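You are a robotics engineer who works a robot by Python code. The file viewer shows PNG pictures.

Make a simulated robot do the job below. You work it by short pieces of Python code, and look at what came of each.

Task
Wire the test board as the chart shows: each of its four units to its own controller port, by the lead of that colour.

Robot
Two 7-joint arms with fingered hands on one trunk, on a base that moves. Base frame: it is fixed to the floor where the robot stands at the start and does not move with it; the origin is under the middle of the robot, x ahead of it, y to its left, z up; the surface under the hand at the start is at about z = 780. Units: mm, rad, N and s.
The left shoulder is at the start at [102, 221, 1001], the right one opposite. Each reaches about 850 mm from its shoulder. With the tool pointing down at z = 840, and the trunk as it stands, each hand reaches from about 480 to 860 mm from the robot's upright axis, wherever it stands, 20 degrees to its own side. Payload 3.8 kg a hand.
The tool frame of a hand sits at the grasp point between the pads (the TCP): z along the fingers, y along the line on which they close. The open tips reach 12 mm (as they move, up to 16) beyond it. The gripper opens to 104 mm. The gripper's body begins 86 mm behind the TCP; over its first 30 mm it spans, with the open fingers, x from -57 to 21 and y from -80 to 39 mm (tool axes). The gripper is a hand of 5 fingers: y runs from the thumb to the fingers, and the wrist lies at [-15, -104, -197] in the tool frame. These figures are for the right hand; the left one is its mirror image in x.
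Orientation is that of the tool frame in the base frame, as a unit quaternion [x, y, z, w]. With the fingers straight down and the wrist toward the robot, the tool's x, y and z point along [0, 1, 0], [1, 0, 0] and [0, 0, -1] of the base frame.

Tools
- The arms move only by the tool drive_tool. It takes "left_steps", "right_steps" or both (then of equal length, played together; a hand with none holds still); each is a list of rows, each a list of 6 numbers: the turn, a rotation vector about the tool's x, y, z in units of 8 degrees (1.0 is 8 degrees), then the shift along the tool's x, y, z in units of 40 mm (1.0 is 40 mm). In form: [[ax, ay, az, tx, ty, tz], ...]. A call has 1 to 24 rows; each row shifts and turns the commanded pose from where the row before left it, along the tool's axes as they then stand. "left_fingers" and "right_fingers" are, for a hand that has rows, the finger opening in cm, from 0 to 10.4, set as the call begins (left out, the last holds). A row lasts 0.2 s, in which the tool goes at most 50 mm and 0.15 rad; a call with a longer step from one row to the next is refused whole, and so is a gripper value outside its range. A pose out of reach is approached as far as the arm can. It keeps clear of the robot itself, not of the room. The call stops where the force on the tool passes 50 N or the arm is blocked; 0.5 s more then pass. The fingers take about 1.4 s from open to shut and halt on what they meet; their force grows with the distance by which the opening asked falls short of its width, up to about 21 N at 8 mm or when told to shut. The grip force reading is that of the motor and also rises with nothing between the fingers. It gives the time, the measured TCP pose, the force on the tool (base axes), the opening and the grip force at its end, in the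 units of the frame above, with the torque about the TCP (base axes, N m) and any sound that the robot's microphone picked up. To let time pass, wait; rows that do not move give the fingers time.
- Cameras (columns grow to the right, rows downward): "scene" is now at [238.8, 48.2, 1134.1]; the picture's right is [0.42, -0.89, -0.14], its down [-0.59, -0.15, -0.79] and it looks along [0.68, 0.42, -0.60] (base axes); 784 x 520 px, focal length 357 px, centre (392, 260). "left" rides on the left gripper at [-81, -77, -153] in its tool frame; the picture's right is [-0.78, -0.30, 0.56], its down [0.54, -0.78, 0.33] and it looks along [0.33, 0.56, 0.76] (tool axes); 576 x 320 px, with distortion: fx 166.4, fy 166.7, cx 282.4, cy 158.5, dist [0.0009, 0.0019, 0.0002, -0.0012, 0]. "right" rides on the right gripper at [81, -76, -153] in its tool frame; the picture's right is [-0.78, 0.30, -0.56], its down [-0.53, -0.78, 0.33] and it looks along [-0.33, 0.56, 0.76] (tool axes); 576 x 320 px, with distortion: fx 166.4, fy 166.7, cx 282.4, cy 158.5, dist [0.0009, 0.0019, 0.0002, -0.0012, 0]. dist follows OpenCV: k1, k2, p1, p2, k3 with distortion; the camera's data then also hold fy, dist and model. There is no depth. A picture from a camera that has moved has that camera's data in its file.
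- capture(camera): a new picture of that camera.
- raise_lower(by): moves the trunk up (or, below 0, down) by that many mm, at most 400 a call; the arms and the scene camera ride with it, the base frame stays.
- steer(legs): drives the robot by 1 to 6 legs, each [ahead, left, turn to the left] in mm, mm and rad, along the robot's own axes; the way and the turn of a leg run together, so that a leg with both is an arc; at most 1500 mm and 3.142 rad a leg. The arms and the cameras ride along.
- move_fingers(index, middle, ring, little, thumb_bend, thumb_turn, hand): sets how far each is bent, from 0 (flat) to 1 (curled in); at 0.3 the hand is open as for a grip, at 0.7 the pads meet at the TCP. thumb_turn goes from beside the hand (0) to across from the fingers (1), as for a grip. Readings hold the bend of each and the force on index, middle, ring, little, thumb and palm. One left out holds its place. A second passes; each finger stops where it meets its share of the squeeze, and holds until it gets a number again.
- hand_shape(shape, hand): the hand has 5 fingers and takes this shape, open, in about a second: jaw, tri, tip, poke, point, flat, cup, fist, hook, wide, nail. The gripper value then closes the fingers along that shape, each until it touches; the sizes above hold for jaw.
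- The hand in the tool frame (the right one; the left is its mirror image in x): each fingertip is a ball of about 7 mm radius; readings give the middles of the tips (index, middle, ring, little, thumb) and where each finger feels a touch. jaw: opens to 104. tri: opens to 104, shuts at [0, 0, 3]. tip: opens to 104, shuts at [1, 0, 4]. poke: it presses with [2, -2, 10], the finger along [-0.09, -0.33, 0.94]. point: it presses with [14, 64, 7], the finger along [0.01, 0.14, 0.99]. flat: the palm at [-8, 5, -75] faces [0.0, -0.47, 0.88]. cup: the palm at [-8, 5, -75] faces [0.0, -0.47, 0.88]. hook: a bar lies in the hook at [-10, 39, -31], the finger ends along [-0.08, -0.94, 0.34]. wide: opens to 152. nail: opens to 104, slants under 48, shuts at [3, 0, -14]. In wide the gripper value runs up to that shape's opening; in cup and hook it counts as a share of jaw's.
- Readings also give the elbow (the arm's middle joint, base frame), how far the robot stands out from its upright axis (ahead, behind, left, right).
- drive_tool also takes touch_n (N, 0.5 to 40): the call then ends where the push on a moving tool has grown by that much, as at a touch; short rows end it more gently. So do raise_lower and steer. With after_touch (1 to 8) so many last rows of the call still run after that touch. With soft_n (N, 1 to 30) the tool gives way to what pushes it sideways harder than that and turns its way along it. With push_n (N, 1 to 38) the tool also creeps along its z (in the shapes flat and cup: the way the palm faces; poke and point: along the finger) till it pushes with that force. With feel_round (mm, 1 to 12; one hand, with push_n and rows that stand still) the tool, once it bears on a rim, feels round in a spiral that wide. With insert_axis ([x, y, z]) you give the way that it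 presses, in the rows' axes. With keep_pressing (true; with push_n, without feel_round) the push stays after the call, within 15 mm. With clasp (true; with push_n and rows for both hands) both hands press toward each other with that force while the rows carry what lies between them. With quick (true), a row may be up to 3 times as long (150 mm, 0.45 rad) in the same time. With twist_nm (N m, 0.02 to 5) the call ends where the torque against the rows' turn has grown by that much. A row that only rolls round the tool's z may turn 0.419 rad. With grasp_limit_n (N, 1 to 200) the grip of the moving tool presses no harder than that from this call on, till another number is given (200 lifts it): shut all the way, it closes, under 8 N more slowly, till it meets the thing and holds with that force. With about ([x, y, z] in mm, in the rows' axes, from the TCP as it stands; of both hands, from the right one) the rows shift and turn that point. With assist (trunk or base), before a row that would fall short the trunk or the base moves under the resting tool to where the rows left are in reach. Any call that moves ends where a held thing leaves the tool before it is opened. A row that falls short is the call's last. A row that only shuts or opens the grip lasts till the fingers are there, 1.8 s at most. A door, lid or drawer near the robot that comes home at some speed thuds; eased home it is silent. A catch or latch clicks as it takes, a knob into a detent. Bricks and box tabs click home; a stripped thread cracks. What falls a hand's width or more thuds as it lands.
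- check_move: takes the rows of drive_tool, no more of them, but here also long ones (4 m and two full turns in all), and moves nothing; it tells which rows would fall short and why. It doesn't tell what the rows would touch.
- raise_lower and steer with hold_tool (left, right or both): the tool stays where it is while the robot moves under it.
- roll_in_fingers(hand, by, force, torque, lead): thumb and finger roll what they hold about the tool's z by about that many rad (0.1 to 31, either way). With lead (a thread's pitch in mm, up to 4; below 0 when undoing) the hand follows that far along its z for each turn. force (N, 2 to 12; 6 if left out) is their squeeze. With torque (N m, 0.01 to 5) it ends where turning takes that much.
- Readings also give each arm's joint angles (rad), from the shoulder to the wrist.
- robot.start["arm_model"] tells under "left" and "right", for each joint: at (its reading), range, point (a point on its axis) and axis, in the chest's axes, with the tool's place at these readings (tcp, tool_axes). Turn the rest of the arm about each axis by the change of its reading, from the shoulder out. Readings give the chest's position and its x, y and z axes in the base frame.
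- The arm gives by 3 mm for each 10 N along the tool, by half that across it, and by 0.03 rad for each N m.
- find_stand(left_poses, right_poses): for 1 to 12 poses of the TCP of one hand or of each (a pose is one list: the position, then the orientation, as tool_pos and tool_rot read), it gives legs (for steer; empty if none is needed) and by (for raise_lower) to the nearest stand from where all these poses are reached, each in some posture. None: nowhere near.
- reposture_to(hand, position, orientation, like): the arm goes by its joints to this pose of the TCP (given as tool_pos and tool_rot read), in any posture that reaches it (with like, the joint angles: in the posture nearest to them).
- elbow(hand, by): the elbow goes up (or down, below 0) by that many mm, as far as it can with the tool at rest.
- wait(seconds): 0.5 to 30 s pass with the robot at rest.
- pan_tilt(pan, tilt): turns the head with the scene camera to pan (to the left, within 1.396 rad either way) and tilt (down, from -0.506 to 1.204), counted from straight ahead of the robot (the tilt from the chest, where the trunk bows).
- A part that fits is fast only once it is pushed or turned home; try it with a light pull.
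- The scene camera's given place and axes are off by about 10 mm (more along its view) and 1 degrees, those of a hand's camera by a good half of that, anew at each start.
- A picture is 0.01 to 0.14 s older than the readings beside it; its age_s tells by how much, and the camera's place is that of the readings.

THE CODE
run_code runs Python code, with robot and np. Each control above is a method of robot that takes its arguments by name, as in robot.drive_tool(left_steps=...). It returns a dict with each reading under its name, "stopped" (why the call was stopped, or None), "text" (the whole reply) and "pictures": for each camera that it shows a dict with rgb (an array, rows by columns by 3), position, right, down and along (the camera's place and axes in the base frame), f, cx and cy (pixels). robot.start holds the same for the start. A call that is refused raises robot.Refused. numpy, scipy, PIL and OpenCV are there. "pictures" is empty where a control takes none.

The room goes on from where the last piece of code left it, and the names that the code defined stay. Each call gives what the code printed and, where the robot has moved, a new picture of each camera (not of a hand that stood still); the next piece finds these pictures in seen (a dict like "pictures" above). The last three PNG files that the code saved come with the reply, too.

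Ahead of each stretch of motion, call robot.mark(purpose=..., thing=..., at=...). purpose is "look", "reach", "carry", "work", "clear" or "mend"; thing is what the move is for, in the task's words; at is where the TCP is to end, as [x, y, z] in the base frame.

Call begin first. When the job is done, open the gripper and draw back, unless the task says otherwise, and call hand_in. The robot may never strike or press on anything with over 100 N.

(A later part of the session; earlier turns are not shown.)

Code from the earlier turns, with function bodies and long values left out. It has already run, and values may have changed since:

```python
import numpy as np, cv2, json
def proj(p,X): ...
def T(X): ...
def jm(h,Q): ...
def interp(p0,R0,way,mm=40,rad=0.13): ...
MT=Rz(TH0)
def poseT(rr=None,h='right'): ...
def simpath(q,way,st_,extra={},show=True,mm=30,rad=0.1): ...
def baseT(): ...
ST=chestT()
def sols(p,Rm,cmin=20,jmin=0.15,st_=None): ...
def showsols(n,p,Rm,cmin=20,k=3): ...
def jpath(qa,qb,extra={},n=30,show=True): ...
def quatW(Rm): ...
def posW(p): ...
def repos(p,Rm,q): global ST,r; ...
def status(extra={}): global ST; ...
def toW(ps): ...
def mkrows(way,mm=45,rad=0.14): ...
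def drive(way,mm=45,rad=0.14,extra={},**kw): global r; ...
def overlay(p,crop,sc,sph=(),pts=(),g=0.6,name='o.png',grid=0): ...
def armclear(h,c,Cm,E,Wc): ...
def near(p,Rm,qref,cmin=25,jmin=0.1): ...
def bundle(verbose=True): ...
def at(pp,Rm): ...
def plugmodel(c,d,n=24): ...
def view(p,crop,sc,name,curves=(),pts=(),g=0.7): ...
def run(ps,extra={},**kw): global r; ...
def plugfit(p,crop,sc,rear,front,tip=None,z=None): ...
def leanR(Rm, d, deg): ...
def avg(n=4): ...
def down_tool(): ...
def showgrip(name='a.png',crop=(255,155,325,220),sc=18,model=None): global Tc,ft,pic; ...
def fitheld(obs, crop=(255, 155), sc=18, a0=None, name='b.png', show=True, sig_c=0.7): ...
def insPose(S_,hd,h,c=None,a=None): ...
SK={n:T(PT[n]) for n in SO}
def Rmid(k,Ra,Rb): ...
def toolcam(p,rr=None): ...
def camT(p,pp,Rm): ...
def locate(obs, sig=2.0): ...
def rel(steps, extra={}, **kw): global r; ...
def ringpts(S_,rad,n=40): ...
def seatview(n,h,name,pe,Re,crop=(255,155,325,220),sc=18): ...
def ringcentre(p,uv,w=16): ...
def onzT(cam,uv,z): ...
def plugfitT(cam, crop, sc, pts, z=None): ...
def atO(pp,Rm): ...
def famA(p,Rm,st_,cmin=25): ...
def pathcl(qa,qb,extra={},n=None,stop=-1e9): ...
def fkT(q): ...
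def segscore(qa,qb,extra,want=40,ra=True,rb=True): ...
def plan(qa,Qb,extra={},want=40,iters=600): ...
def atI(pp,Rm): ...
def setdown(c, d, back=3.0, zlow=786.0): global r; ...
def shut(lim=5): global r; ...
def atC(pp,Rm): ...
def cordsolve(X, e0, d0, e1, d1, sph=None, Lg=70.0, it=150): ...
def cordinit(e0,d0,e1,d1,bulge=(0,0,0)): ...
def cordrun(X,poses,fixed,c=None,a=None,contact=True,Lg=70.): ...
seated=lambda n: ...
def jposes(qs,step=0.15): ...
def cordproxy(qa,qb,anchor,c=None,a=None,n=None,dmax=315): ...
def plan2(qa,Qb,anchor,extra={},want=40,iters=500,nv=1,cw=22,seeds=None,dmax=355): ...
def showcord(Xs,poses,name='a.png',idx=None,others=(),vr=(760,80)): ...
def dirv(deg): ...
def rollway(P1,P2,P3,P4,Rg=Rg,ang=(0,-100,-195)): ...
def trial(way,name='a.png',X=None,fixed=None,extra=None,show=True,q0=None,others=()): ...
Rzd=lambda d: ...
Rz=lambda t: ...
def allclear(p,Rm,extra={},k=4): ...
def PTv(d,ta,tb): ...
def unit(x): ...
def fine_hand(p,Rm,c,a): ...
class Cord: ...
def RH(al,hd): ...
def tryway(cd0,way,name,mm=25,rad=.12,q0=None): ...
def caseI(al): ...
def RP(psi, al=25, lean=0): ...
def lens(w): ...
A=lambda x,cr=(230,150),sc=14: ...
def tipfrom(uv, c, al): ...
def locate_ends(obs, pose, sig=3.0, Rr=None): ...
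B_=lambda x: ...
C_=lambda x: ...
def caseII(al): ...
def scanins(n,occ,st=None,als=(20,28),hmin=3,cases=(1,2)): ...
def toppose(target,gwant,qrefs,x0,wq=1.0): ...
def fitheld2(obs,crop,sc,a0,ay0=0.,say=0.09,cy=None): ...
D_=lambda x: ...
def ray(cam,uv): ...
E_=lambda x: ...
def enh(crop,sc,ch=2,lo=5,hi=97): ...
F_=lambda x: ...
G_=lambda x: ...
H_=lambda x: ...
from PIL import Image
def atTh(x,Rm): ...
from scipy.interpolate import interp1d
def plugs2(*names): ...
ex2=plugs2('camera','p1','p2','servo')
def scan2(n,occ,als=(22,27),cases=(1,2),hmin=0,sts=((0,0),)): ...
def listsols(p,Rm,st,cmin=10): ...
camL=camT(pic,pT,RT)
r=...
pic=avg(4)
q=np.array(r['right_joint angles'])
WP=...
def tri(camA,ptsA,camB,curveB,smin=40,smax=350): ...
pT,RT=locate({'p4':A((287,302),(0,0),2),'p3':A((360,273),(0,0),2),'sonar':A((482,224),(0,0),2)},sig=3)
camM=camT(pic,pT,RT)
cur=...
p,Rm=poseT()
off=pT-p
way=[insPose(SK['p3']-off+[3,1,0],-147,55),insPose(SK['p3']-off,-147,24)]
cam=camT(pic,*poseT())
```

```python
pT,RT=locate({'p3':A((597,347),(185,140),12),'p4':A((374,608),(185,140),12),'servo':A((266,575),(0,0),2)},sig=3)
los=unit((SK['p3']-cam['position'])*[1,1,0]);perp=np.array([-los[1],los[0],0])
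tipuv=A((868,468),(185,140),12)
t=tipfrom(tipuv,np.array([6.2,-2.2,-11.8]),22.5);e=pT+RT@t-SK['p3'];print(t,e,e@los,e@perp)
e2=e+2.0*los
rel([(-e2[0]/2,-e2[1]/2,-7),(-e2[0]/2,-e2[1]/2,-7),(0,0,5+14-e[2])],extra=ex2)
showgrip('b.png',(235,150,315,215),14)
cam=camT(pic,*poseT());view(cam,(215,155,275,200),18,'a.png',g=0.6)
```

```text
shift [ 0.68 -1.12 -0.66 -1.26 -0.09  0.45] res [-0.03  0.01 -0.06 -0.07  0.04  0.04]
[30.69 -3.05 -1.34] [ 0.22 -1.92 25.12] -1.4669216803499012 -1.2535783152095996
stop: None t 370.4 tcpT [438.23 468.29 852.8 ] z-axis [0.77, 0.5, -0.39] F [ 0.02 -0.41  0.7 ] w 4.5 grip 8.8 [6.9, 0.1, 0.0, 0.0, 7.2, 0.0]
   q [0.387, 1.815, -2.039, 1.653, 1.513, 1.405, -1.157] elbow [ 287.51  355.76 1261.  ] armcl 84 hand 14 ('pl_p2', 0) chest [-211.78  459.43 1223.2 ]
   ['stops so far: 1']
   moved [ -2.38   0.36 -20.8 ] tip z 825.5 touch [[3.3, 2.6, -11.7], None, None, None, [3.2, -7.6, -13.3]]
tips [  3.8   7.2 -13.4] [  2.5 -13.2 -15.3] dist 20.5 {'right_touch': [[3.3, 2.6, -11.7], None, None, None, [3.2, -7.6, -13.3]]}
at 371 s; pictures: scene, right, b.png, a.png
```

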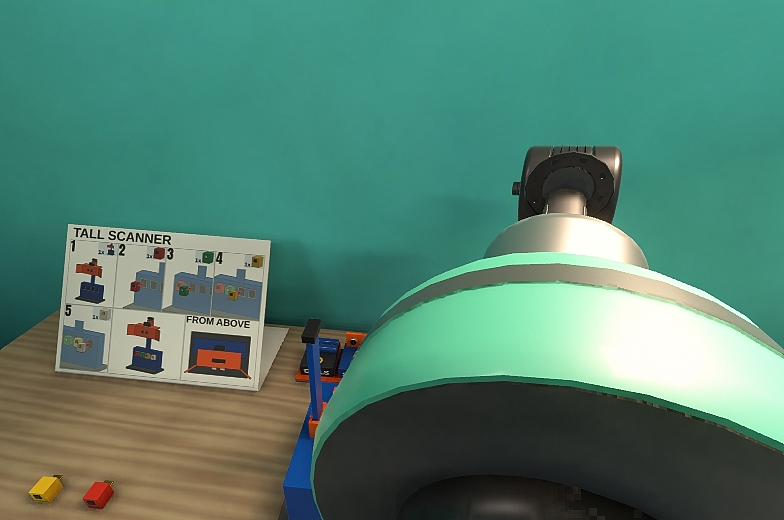

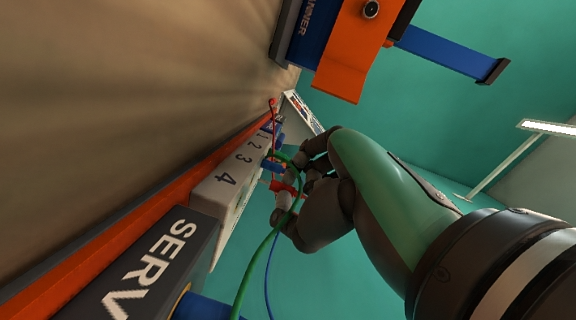

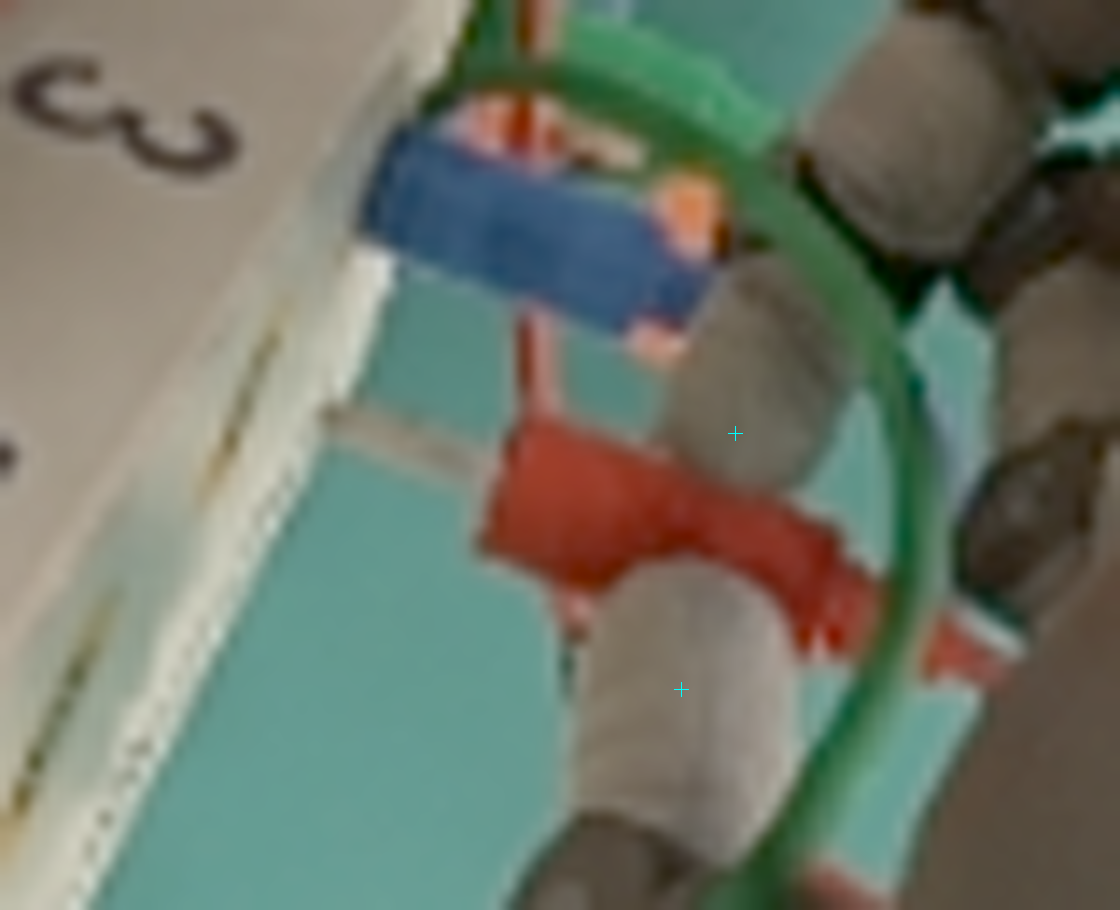

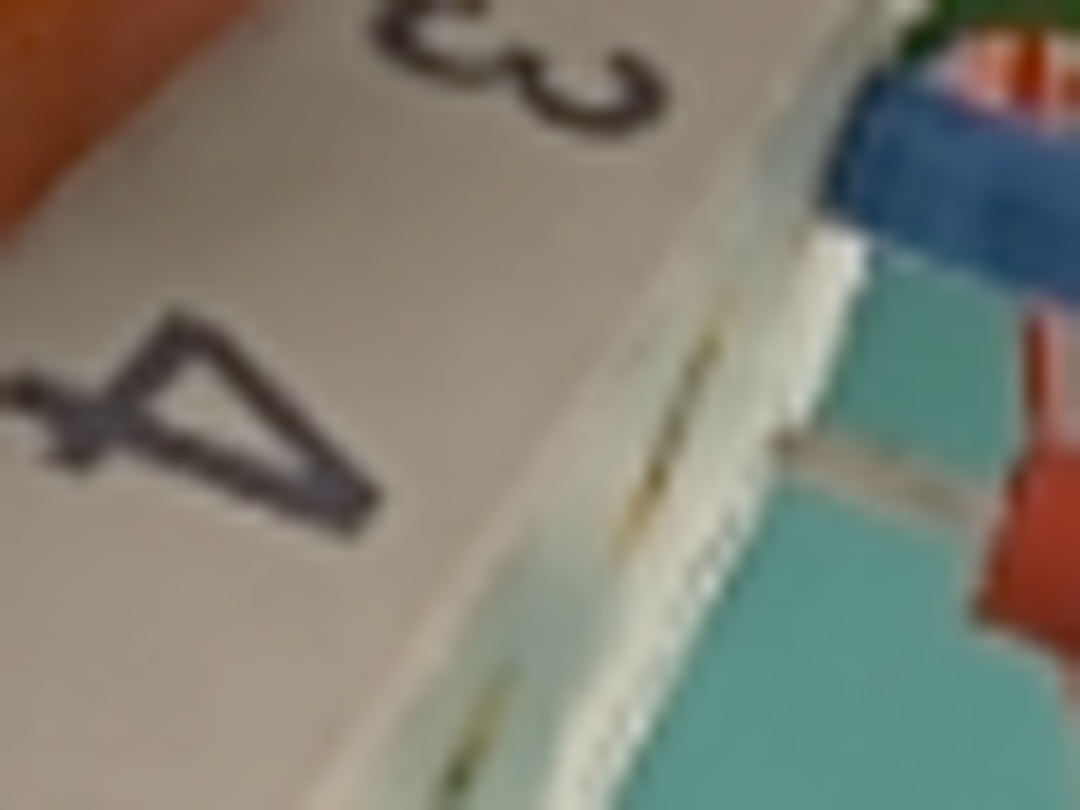

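```python
pT,RT=locate({'p3':A((678,420),(215,155),18),'p4':A((58,730),(235,150),14)},sig=3)
tipuv=A((770,450),(215,155),18)
t=tipfrom(tipuv,np.array([6.2,-2.2,-11.8]),22.5);e=pT+RT@t-SK['p3'];print(t,e,e@los,e@perp)
e2=e+2.0*los
robot.mark(purpose='work',thing='red lead plug into port 3',at=posW(poseT()[0]+[0,0,-18]))
rel([(-e2[0]/2,-e2[1]/2,-1.5)]*2+[(0,0,-1)]*9,extra=ex2,touch_n=2.5)
showgrip('b.png',(235,150,315,215),14)
```

```text
shift [ 0.4  -1.47 -0.18  0.39 -0.02  0.26] res [ 0.11 -0.02 -0.09  0.02]
[29.83 -3.72 -1.33] [-1.81 -2.25  5.57] -2.878900087908114 0.24878842563374312
stop: stopped in row 8 (right hand): the force on the tool changed by as much as was asked; the commanded pose now lies on the row's line, as far along as the tool got t 372.9 tcpT [440.43 471.23 846.9 ] z-axis [0.77, 0.5, -0.39] F [ 0.59 -1.13  1.9 ] w 4.0 grip 9.2 [8.7, 0.1, 0.1, 0.1, 8.9, 0.1]
   q [0.389, 1.794, -2.04, 1.634, 1.524, 1.407, -1.159] elbow [ 289.11  355.04 1253.6 ] armcl 85 hand 11 ('pl_p2', 0) chest [-212.17  458.48 1223.9 ]
   ['stops so far: 1', "stopped in row 8 (right hand): the force on the tool changed by as much as was asked; the commanded pose now lies on the row's line, as far along as the tool got"]
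   moved [ 2.2   2.93 -5.9 ] tip z 819.6 touch [[3.6, 2.5, -10.9], None, None, None, [3.1, -7.8, -12.0]]
tips [  3.8   7.2 -13.4] [  1.7 -12.2 -14.7] dist 19.6 {'right_touch': [[3.6, 2.5, -10.9], None, None, None, [3.1, -7.8, -12.0]]}
at 373 s; pictures: scene, right, b.png
```

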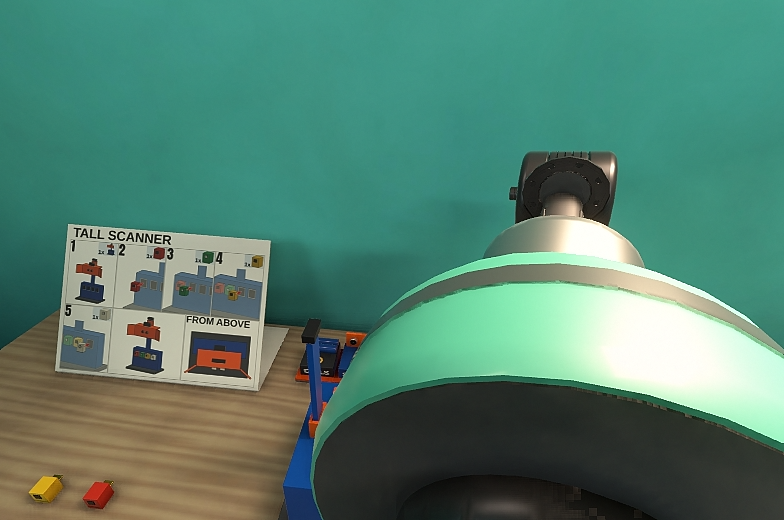

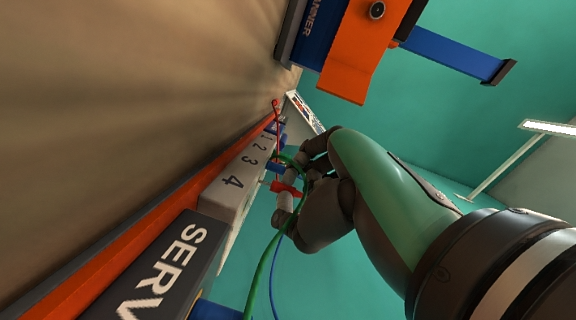

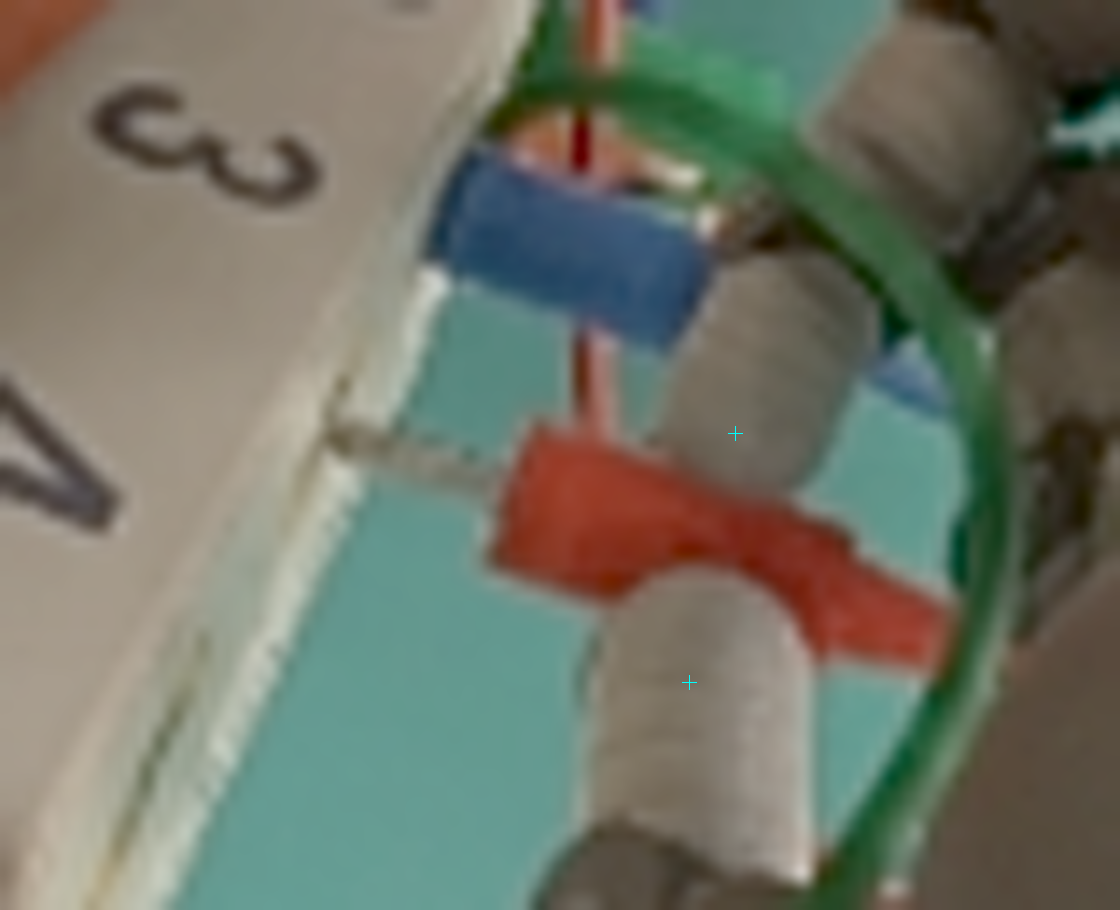

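```python
sh=-2.6*los
rel([(0,0,2.5),tuple(sh)]+[(0,0,-1)]*9,extra=ex2,touch_n=3)
showgrip('b.png',(235,150,315,215),14)
```

```text
stop: stopped in row 11 (right hand): the force on the tool changed by as much as was asked; the commanded pose now lies on the row's line, as far along as the tool got t 375.9 tcpT [438.26 469.   843.7 ] z-axis [0.77, 0.5, -0.39] F [-0.08  0.63  0.9 ] w 3.9 grip 9.3 [8.8, 0.0, 0.0, 0.0, 9.1, 0.0]
   q [0.386, 1.777, -2.049, 1.625, 1.532, 1.419, -1.164] elbow [ 290.09  358.01 1248.3 ] armcl 83 hand 13 ('pl_p2', 0) chest [-212.07  458.47 1223.9 ]
   ['stops so far: 1', "stopped in row 11 (right hand): the force on the tool changed by as much as was asked; the commanded pose now lies on the row's line, as far along as the tool got"]
   moved [-2.16 -2.23 -3.2 ] tip z 816.4 touch [[3.2, 3.1, -11.5], None, None, None, [2.9, -7.8, -11.4]]
tips [  3.8   7.2 -13.4] [  1.7 -12.2 -14.7] dist 19.6 {'right_touch': [[3.2, 3.1, -11.5], None, None, None, [2.9, -7.8, -11.4]]}
at 377 s; pictures: scene, right, b.png
```

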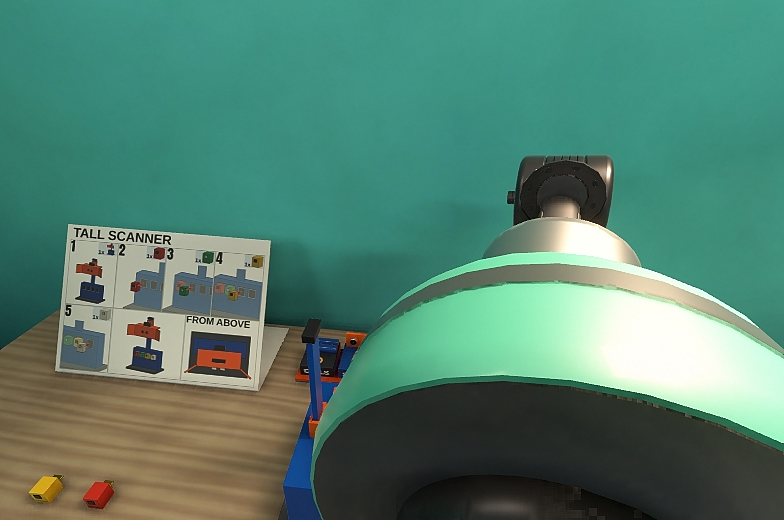

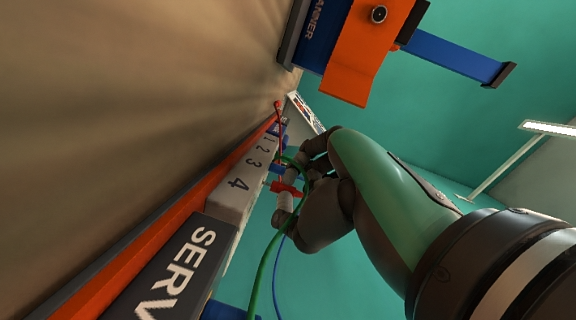

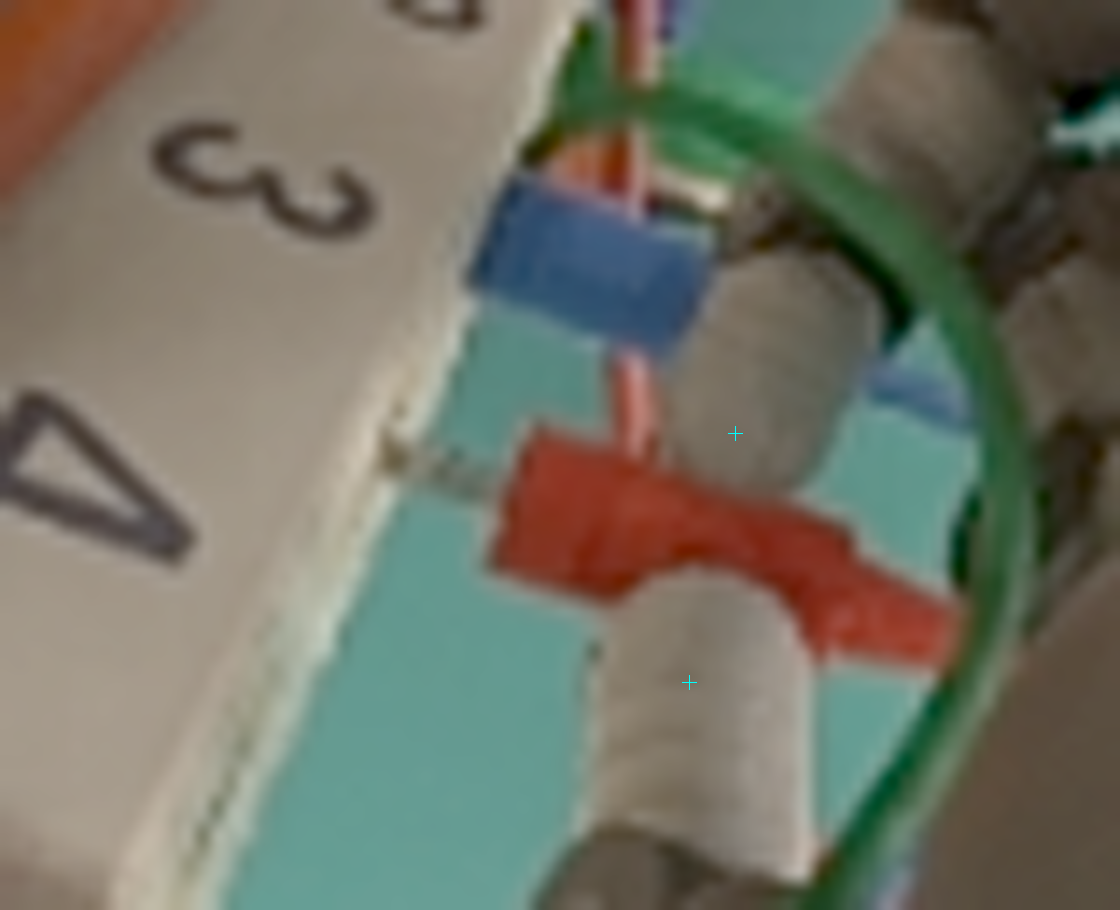

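```python
rel([(0.2,0.3,-1)]*2+[(0,0,-1)]*2,extra=ex2,touch_n=5)
showgrip('b.png',(235,150,315,215),14)
p,Rm=poseT()
rel([(0,0,0.5),(0,0,0),(0,0,0),(0.5,0,4),(0.5,0,5),(0,0,4)],extra=ex2,right_fingers=2.0)
pic=avg(4);cam=camT(pic,*poseT());p,Rm=poseT()
ft=np.array(r['right_fingertips']);print(ft[[0,4]], p+Rm@(ft[0]+ft[4])/2)
view(cam,(230,145,310,215),14,'a.png',pts=[SK['p3'],p+Rm@ft[0],p+Rm@ft[4]],g=0.5)
```

```text
stop: None t 378.3 tcpT [438.38 468.57 841.  ] z-axis [0.77, 0.5, -0.39] F [-0.11 -0.59  3.5 ] w 3.9 grip 8.7 [9.0, 0.1, 0.0, 0.0, 9.1, 0.0]
   q [0.386, 1.763, -2.053, 1.609, 1.538, 1.424, -1.162] elbow [ 292.41  356.84 1243.3 ] armcl 79 hand 12 ('pl_p2', 0) chest [-212.68  458.48 1223.9 ]
   ['stops so far: 1']
   moved [ 0.12 -0.43 -2.7 ] tip z 813.7 touch [[3.2, 1.8, -10.4], None, None, None, [2.4, -7.5, -12.3]]
tips [  3.8   7.2 -13.4] [  1.7 -12.2 -14.7] dist 19.6 {'right_touch': [[3.2, 1.8, -10.4], None, None, None, [2.4, -7.5, -12.3]]}
stop: None t 381.2 tcpT [440.52 468.56 852.  ] z-axis [0.77, 0.5, -0.39] F [-0.14  0.33 -0.4 ] w 20.0 grip 0.1 [0.1, 0.0, 0.1, 0.0, 0.0, 0.0]
   q [0.382, 1.808, -2.033, 1.644, 1.518, 1.407, -1.154] elbow [ 288.06  353.82 1259.  ] armcl 85 hand 13 ('pl_p2', 0) chest [-212.05  458.56 1223.9 ]
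   ['stops so far: 1']
   moved [ 2.14 -0.01 11.  ] tip z 824.7 touch None
[[  3.8  17.1 -14.4]
 [  3.  -18.4 -14.4]] [428.58 460.16 854.51]
at 381 s; pictures: scene, right, b.png, a.png
```

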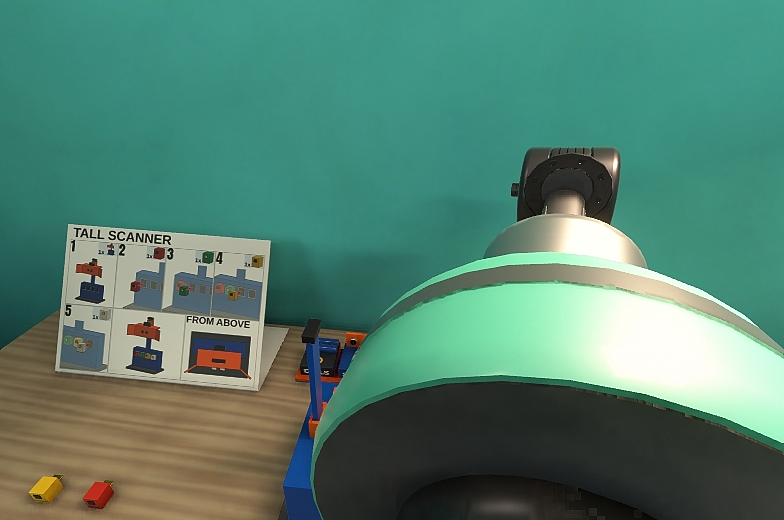

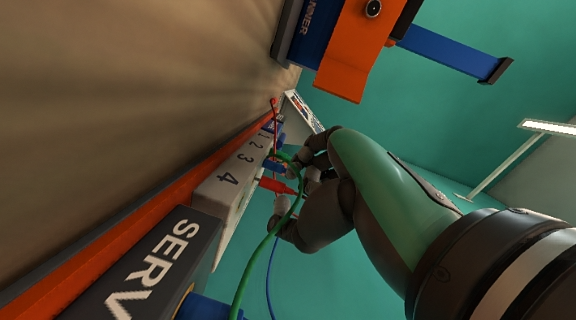

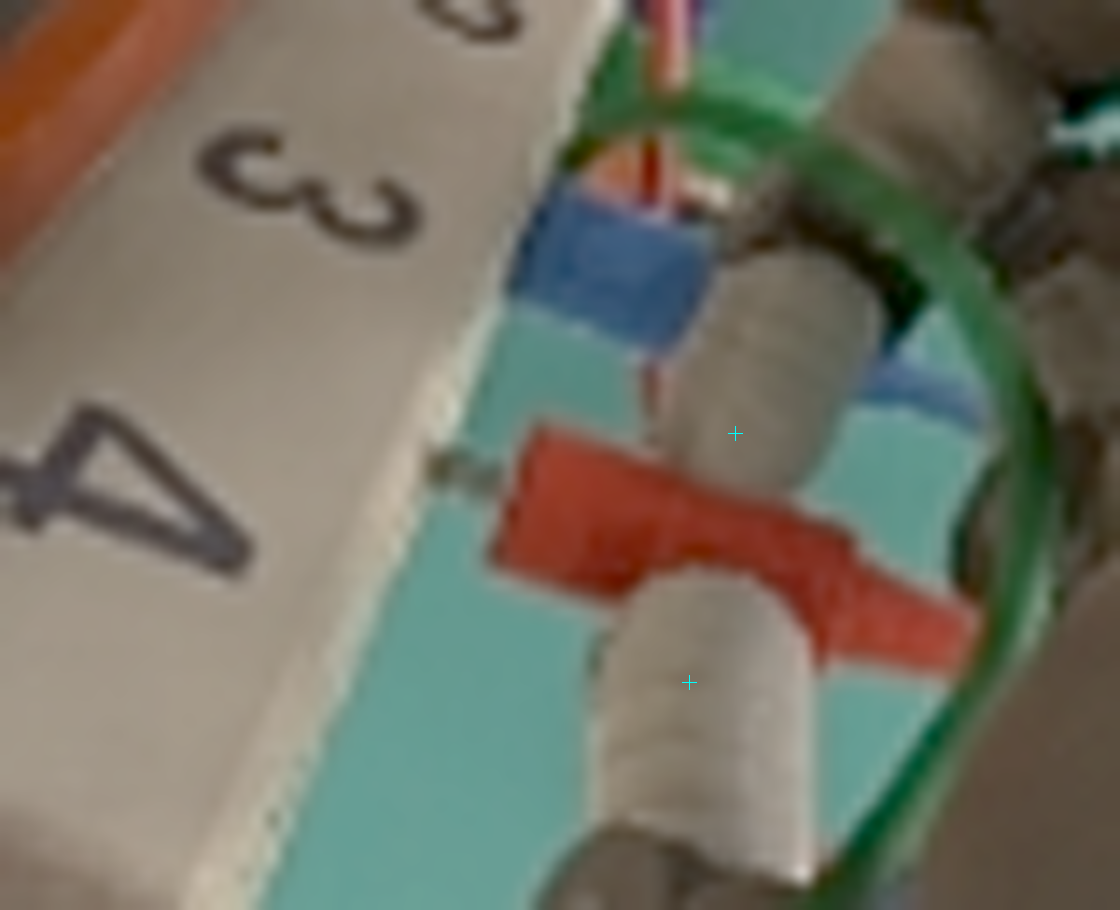

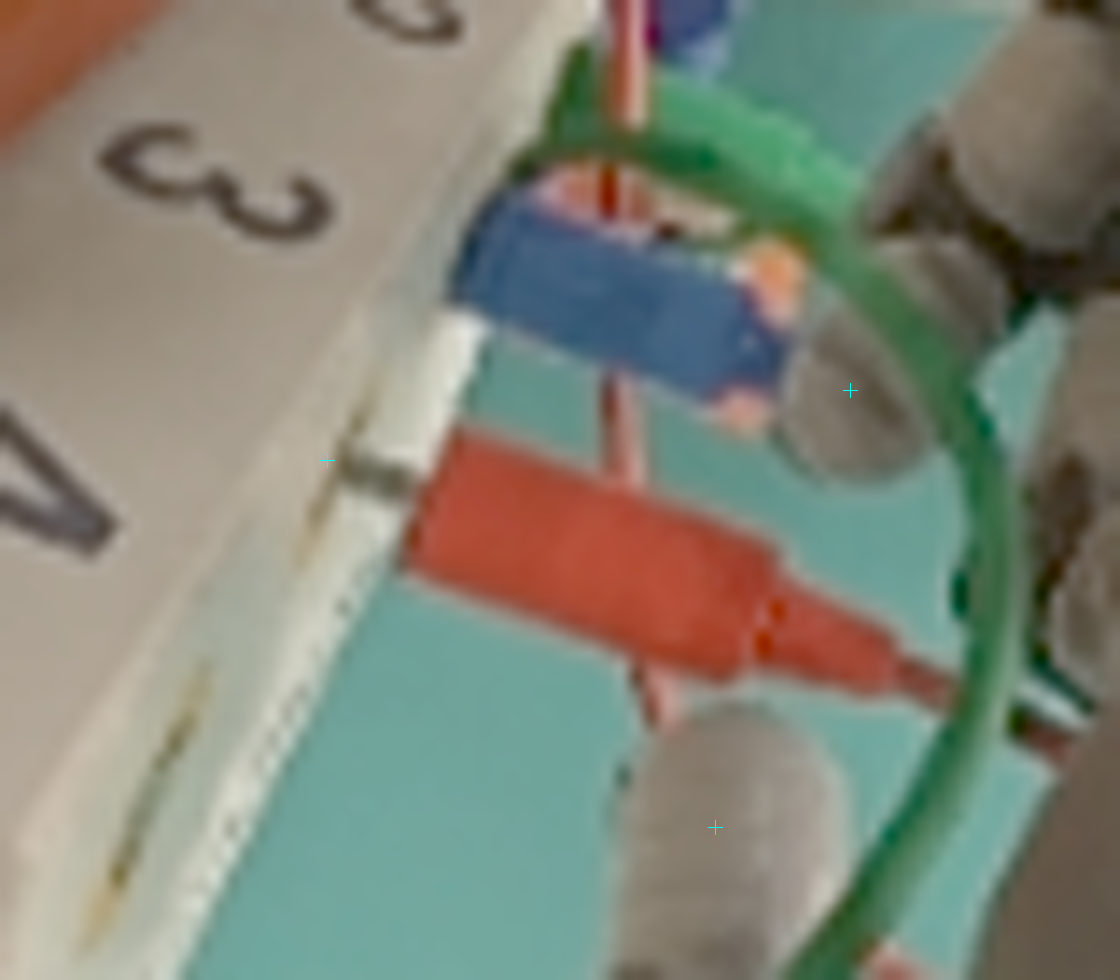

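```python
rel([(0.8,1.0,3),(0,0,0)],extra=ex2)
rel([(0,0,0)]*4,extra=ex2,right_fingers=0,grasp_limit_n=7)
pic=avg(4);cam=camT(pic,*poseT());p,Rm=poseT()
ft=np.array(r['right_fingertips']);print(ft[[0,4]], p+Rm@(ft[0]+ft[4])/2)
view(cam,(230,145,310,215),14,'a.png',g=0.5)
```

```text
stop: None t 381.7 tcpT [441.02 471.11 854.5 ] z-axis [0.77, 0.5, -0.39] F [0.9  0.44 0.7 ] w 20.0 grip 0.1 [0.1, 0.0, 0.0, 0.0, 0.0, 0.0]
   q [0.382, 1.819, -2.028, 1.653, 1.513, 1.401, -1.154] elbow [ 285.96  353.   1262.8 ] armcl 86 hand 13 ('rl_p2', 0) chest [-211.95  458.54 1223.9 ]
   ['stops so far: 1']
   moved [0.5  2.55 2.5 ] tip z 827.2 touch None
stop: None t 383.8 tcpT [440.26 470.34 854.4 ] z-axis [0.77, 0.5, -0.39] F [ 1.1  -0.11  0.3 ] w 2.9 grip 3.6 [3.2, 0.1, 0.1, 0.1, 2.9, 0.1]
   q [0.382, 1.82, -2.028, 1.655, 1.513, 1.401, -1.154] elbow [ 285.96  353.   1262.8 ] armcl 85 hand 13 ('rl_p2', 0) chest [-211.95  458.54 1223.9 ]
   ['stops so far: 1']
   moved [-0.76 -0.77 -0.1 ] tip z 827.1 touch [[7.4, 1.4, -8.8], None, None, None, [5.8, -7.4, -9.8]]
[[  3.8   7.1 -13.5]
 [  1.9 -13.  -14.1]] [430.21 460.41 857.15]
at 384 s; pictures: scene, right, a.png
```

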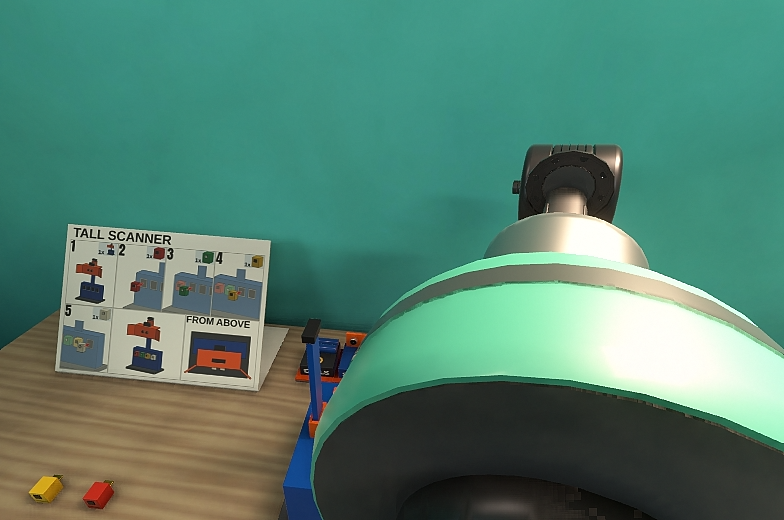

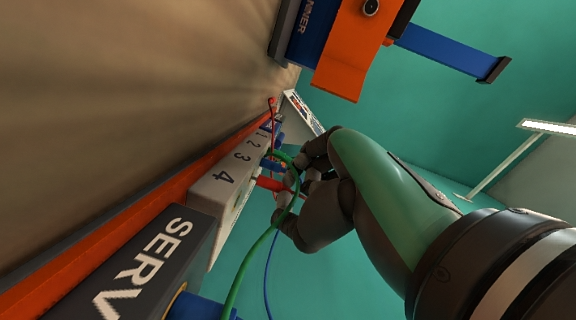

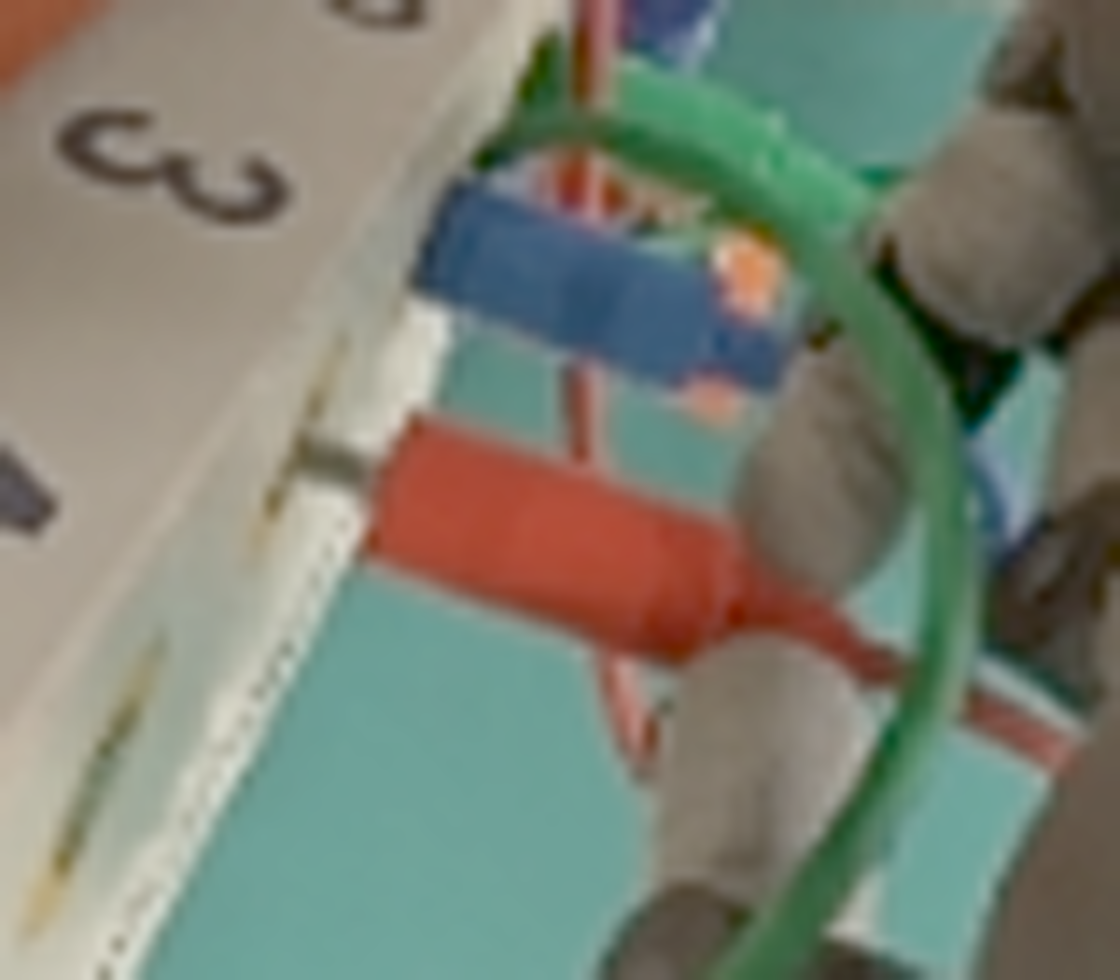

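```python
rel([(0.5,0,0)]*2+[(0,0,-2)]*5+[(0,0,-1.5)]*7,extra=ex2,right_fingers=0,grasp_limit_n=18,touch_n=20)
pic=avg(4);cam=camT(pic,*poseT());p,Rm=poseT()
view(cam,(230,145,310,215),14,'a.png',g=0.5)
```

```text
stop: stopped in row 13 (right hand): the force on the tool changed by as much as was asked; the commanded pose now lies on the row's line, as far along as the tool got t 386.9 tcpT [442.14 471.1  847.7 ] z-axis [0.77, 0.5, -0.39] F [0.6 1.  6.8] w 1.1 grip 18.6 [19.9, 0.1, 0.0, 0.0, 17.9, 0.0]
   q [0.382, 1.784, -2.033, 1.616, 1.529, 1.417, -1.147] elbow [ 289.09  354.43 1251.  ] armcl 84 hand 9 ('pl_p2', 0) chest [-213.1   457.85 1225.  ]
   ['heard: snap', 'stops so far: 1', "stopped in row 13 (right hand): the force on the tool changed by as much as was asked; the commanded pose now lies on the row's line, as far along as the tool got"]
   moved [ 1.88  0.76 -6.7 ] tip z 820.3 touch [[4.9, 2.3, -12.0], None, None, None, [2.9, -5.0, -13.5]]
at 387 s; pictures: scene, right, a.png
```

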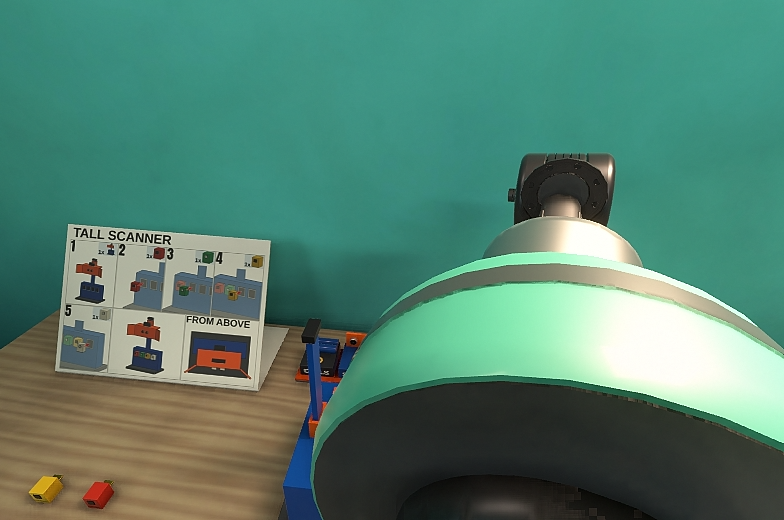

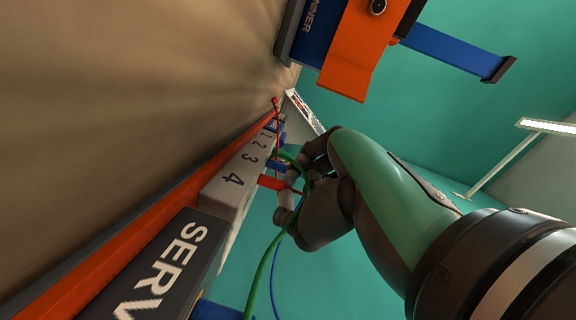

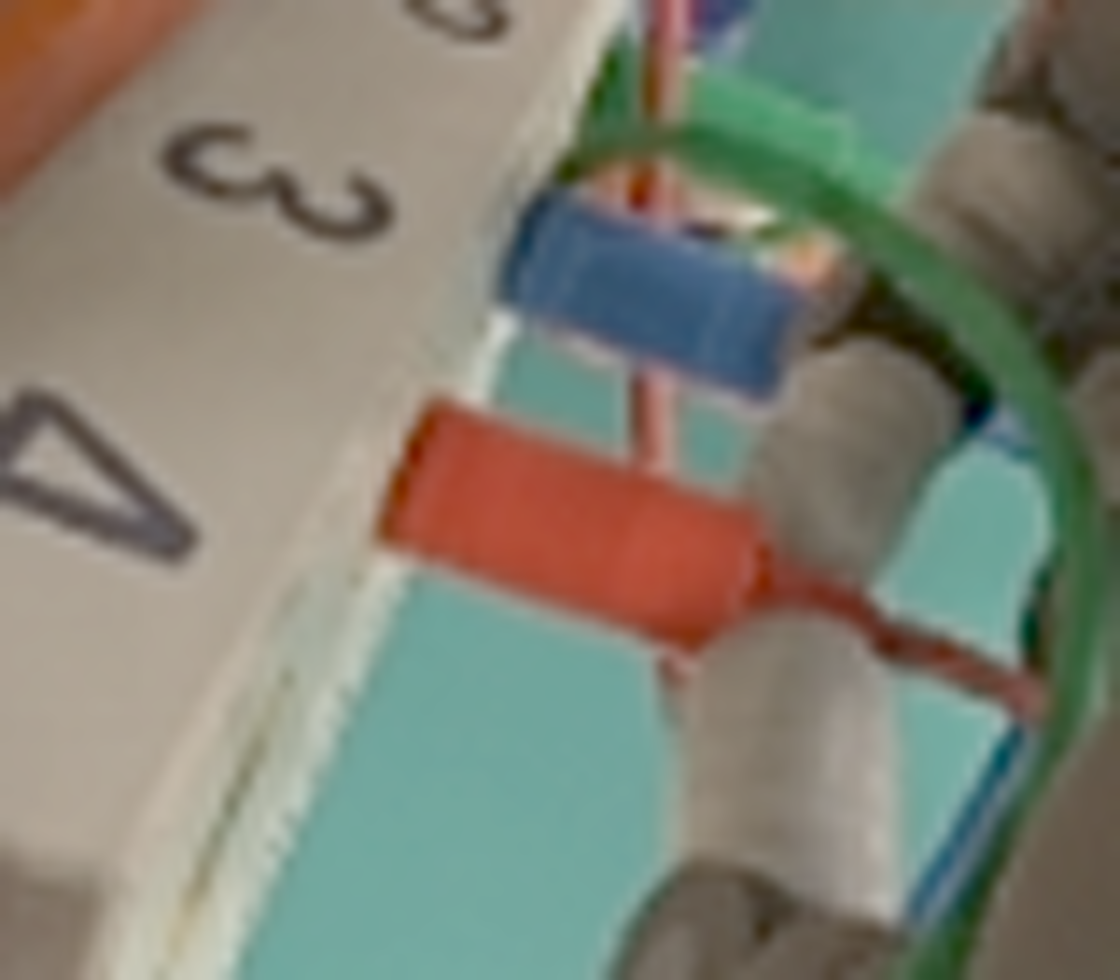

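```python
rel([(-0.3,-0.2,2)]*4,extra=ex2)
pic=avg(4);cam=camT(pic,*poseT());p,Rm=poseT()
view(cam,(230,145,310,215),14,'a.png',g=0.5)
ex3=plugs2('camera','p1','p2','servo','p3')
c1,a1=caseI(28)
for dv in (250,300,350,400):
    st=(ST[0]+[0,dv,0],ST[1]);print('=== dv',dv)
    for n,ps_ in (('A',at([370,651,797],RP(-90,-25,-8))),('B',at([350,722,790],RP(-90,-33,0))),('D170',insPose(SK['cells'],170,-9,c1,a1)),('D182',insPose(SK['cells'],182,-9,c1,a1))):
        Q,cl,E=sols(*ps_,5,0.12,st);print(n)
        for f6 in (1,-1):
            m=np.where((Q[:,2]<0)&(Q[:,5]*f6>0))[0] if len(Q) else []
            if len(m):
                sc=np.minimum(cl[m],60)/60+np.minimum(jm('right',Q[m]),.4)/.4;i=m[sc.argmax()];print('     ',Q[i].round(2).tolist(),'cl %.0f'%cl[i],'E',E[i].round(0),len(m))
l=robot.capture(camera='left')['pictures']['left'];Image.fromarray(l['rgb']).resize((1152,640),Image.LANCZOS).save('b.png');print(T(np.array(l['position'])),MT.T@l['along'])
```

```text
stop: None t 388.1 tcpT [442.03 469.49 850.6 ] z-axis [0.77, 0.5, -0.39] F [ 2.23  0.48 -0.4 ] w 0.2 grip 18.0 [14.6, 0.0, 0.1, 0.0, 18.2, 0.1]
   q [0.377, 1.798, -2.035, 1.634, 1.524, 1.421, -1.152] elbow [ 289.56  354.75 1253.9 ] armcl 85 hand 10 ('pl_p2', 0) chest [-210.94  459.57 1222.7 ]
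   ['stops so far: 1']
   moved [-0.11 -1.61  2.9 ] tip z 823.2 touch [[4.6, 1.3, -14.1], None, None, None, [5.9, -5.0, -12.6]]
=== dv 250
A
      [-0.72, 1.91, -1.08, 1.43, 0.63, 1.13, -0.84] cl 73 E [ 304.  690. 1260.] 29
      [-0.72, 1.91, -1.08, 1.43, -2.51, -1.13, 2.31] cl 73 E [ 304.  690. 1260.] 6
B
      [-0.62, 1.81, -0.94, 1.37, 0.47, 1.21, -0.68] cl 42 E [ 305.  671. 1244.] 18
      [-0.88, 1.87, -0.79, 1.37, -2.53, -1.25, 2.39] cl 42 E [ 306.  695. 1241.] 4
D170
      [-0.38, 1.56, -0.59, 1.84, -2.41, 1.74, 1.03] cl 28 E [ 300.  642. 1190.] 3
      [-0.38, 1.56, -0.59, 1.84, 0.73, -1.74, -2.11] cl 28 E [ 300.  642. 1190.] 3
D182
      [-0.84, 1.71, -0.32, 1.94, -2.5, 1.6, 1.15] cl 42 E [ 306.  670. 1217.] 6
      [-0.84, 1.71, -0.32, 1.94, 0.64, -1.6, -1.99] cl 42 E [ 306.  670. 1217.] 6
=== dv 300
A
      [-0.64, 1.83, -1.23, 1.36, 0.62, 1.19, -0.9] cl 73 E [ 304.  717. 1249.] 29
      [-0.8, 1.85, -1.12, 1.36, -2.45, -1.22, 2.2] cl 73 E [ 305.  728. 1244.] 7
B
      [-0.64, 1.78, -1.05, 1.32, 0.52, 1.28, -0.78] cl 42 E [ 304.  712. 1236.] 19
      [-0.81, 1.8, -0.93, 1.32, -2.56, -1.31, 2.32] cl 42 E [ 306.  723. 1234.] 4
D170
      [-0.63, 1.71, -0.56, 1.89, -2.32, 1.55, 1.19] cl 80 E [ 305.  714. 1223.] 7
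      [-0.63, 1.71, -0.56, 1.89, 0.82, -1.55, -1.95] cl 80 E [ 305.  714. 1223.] 7
D182
      [-0.77, 1.79, -0.57, 1.97, -2.51, 1.48, 1.29] cl 77 E [ 306.  730. 1232.] 8
      [-0.57, 1.74, -0.73, 1.97, 0.59, -1.51, -1.9] cl 67 E [ 305.  713. 1229.] 8
=== dv 350
A
      [-0.75, 1.75, -1.25, 1.25, 0.68, 1.28, -0.99] cl 73 E [ 303.  752. 1229.] 24
      [-0.75, 1.75, -1.25, 1.25, -2.46, -1.28, 2.15] cl 73 E [ 303.  752. 1229.] 10
B
      [-0.71, 1.72, -1.1, 1.24, 0.56, 1.37, -0.88] cl 42 E [ 303.  750. 1223.] 9
      [-0.71, 1.72, -1.1, 1.24, -2.58, -1.37, 2.26] cl 42 E [ 303.  750. 1223.] 4
D170
      [-0.68, 1.79, -0.69, 1.91, -2.33, 1.4, 1.32] cl 80 E [ 306.  776. 1237.] 10
      [-0.68, 1.79, -0.69, 1.91, 0.81, -1.4, -1.83] cl 80 E [ 306.  776. 1237.] 10
D182
      [-0.84, 1.83, -0.67, 1.98, -2.55, 1.38, 1.43] cl 80 E [ 306.  788. 1236.] 7
      [-0.67, 1.79, -0.8, 1.98, 0.55, -1.41, -1.76] cl 80 E [ 305.  771. 1236.] 9
=== dv 400
A
      [-0.54, 1.64, -1.52, 1.11, 0.67, 1.36, -1.04] cl 73 E [ 297.  773. 1210.] 5
      [-0.54, 1.64, -1.52, 1.11, -2.47, -1.36, 2.11] cl 73 E [ 297.  773. 1210.] 5
B
      [-0.41, 1.63, -1.47, 1.13, 0.54, 1.44, -0.93] cl 42 E [ 298.  776. 1207.] 4
      [-0.41, 1.63, -1.47, 1.13, -2.6, -1.44, 2.21] cl 42 E [ 298.  776. 1207.] 4
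D170
      [-0.65, 1.8, -0.86, 1.91, -2.4, 1.29, 1.4] cl 80 E [ 305.  821. 1239.] 9
      [-0.65, 1.8, -0.86, 1.91, 0.74, -1.29, -1.74] cl 80 E [ 305.  821. 1239.] 9
D182
      [-0.84, 1.81, -0.8, 1.96, -2.64, 1.31, 1.53] cl 80 E [ 306.  829. 1233.] 5
      [-0.63, 1.77, -0.98, 1.96, 0.47, -1.33, -1.66] cl 80 E [ 304.  813. 1235.] 9
[-466.64  848.24 1497.4 ] [ 0.09 -0.06 -0.99]
at 388 s; pictures: scene, a.png, b.png
```

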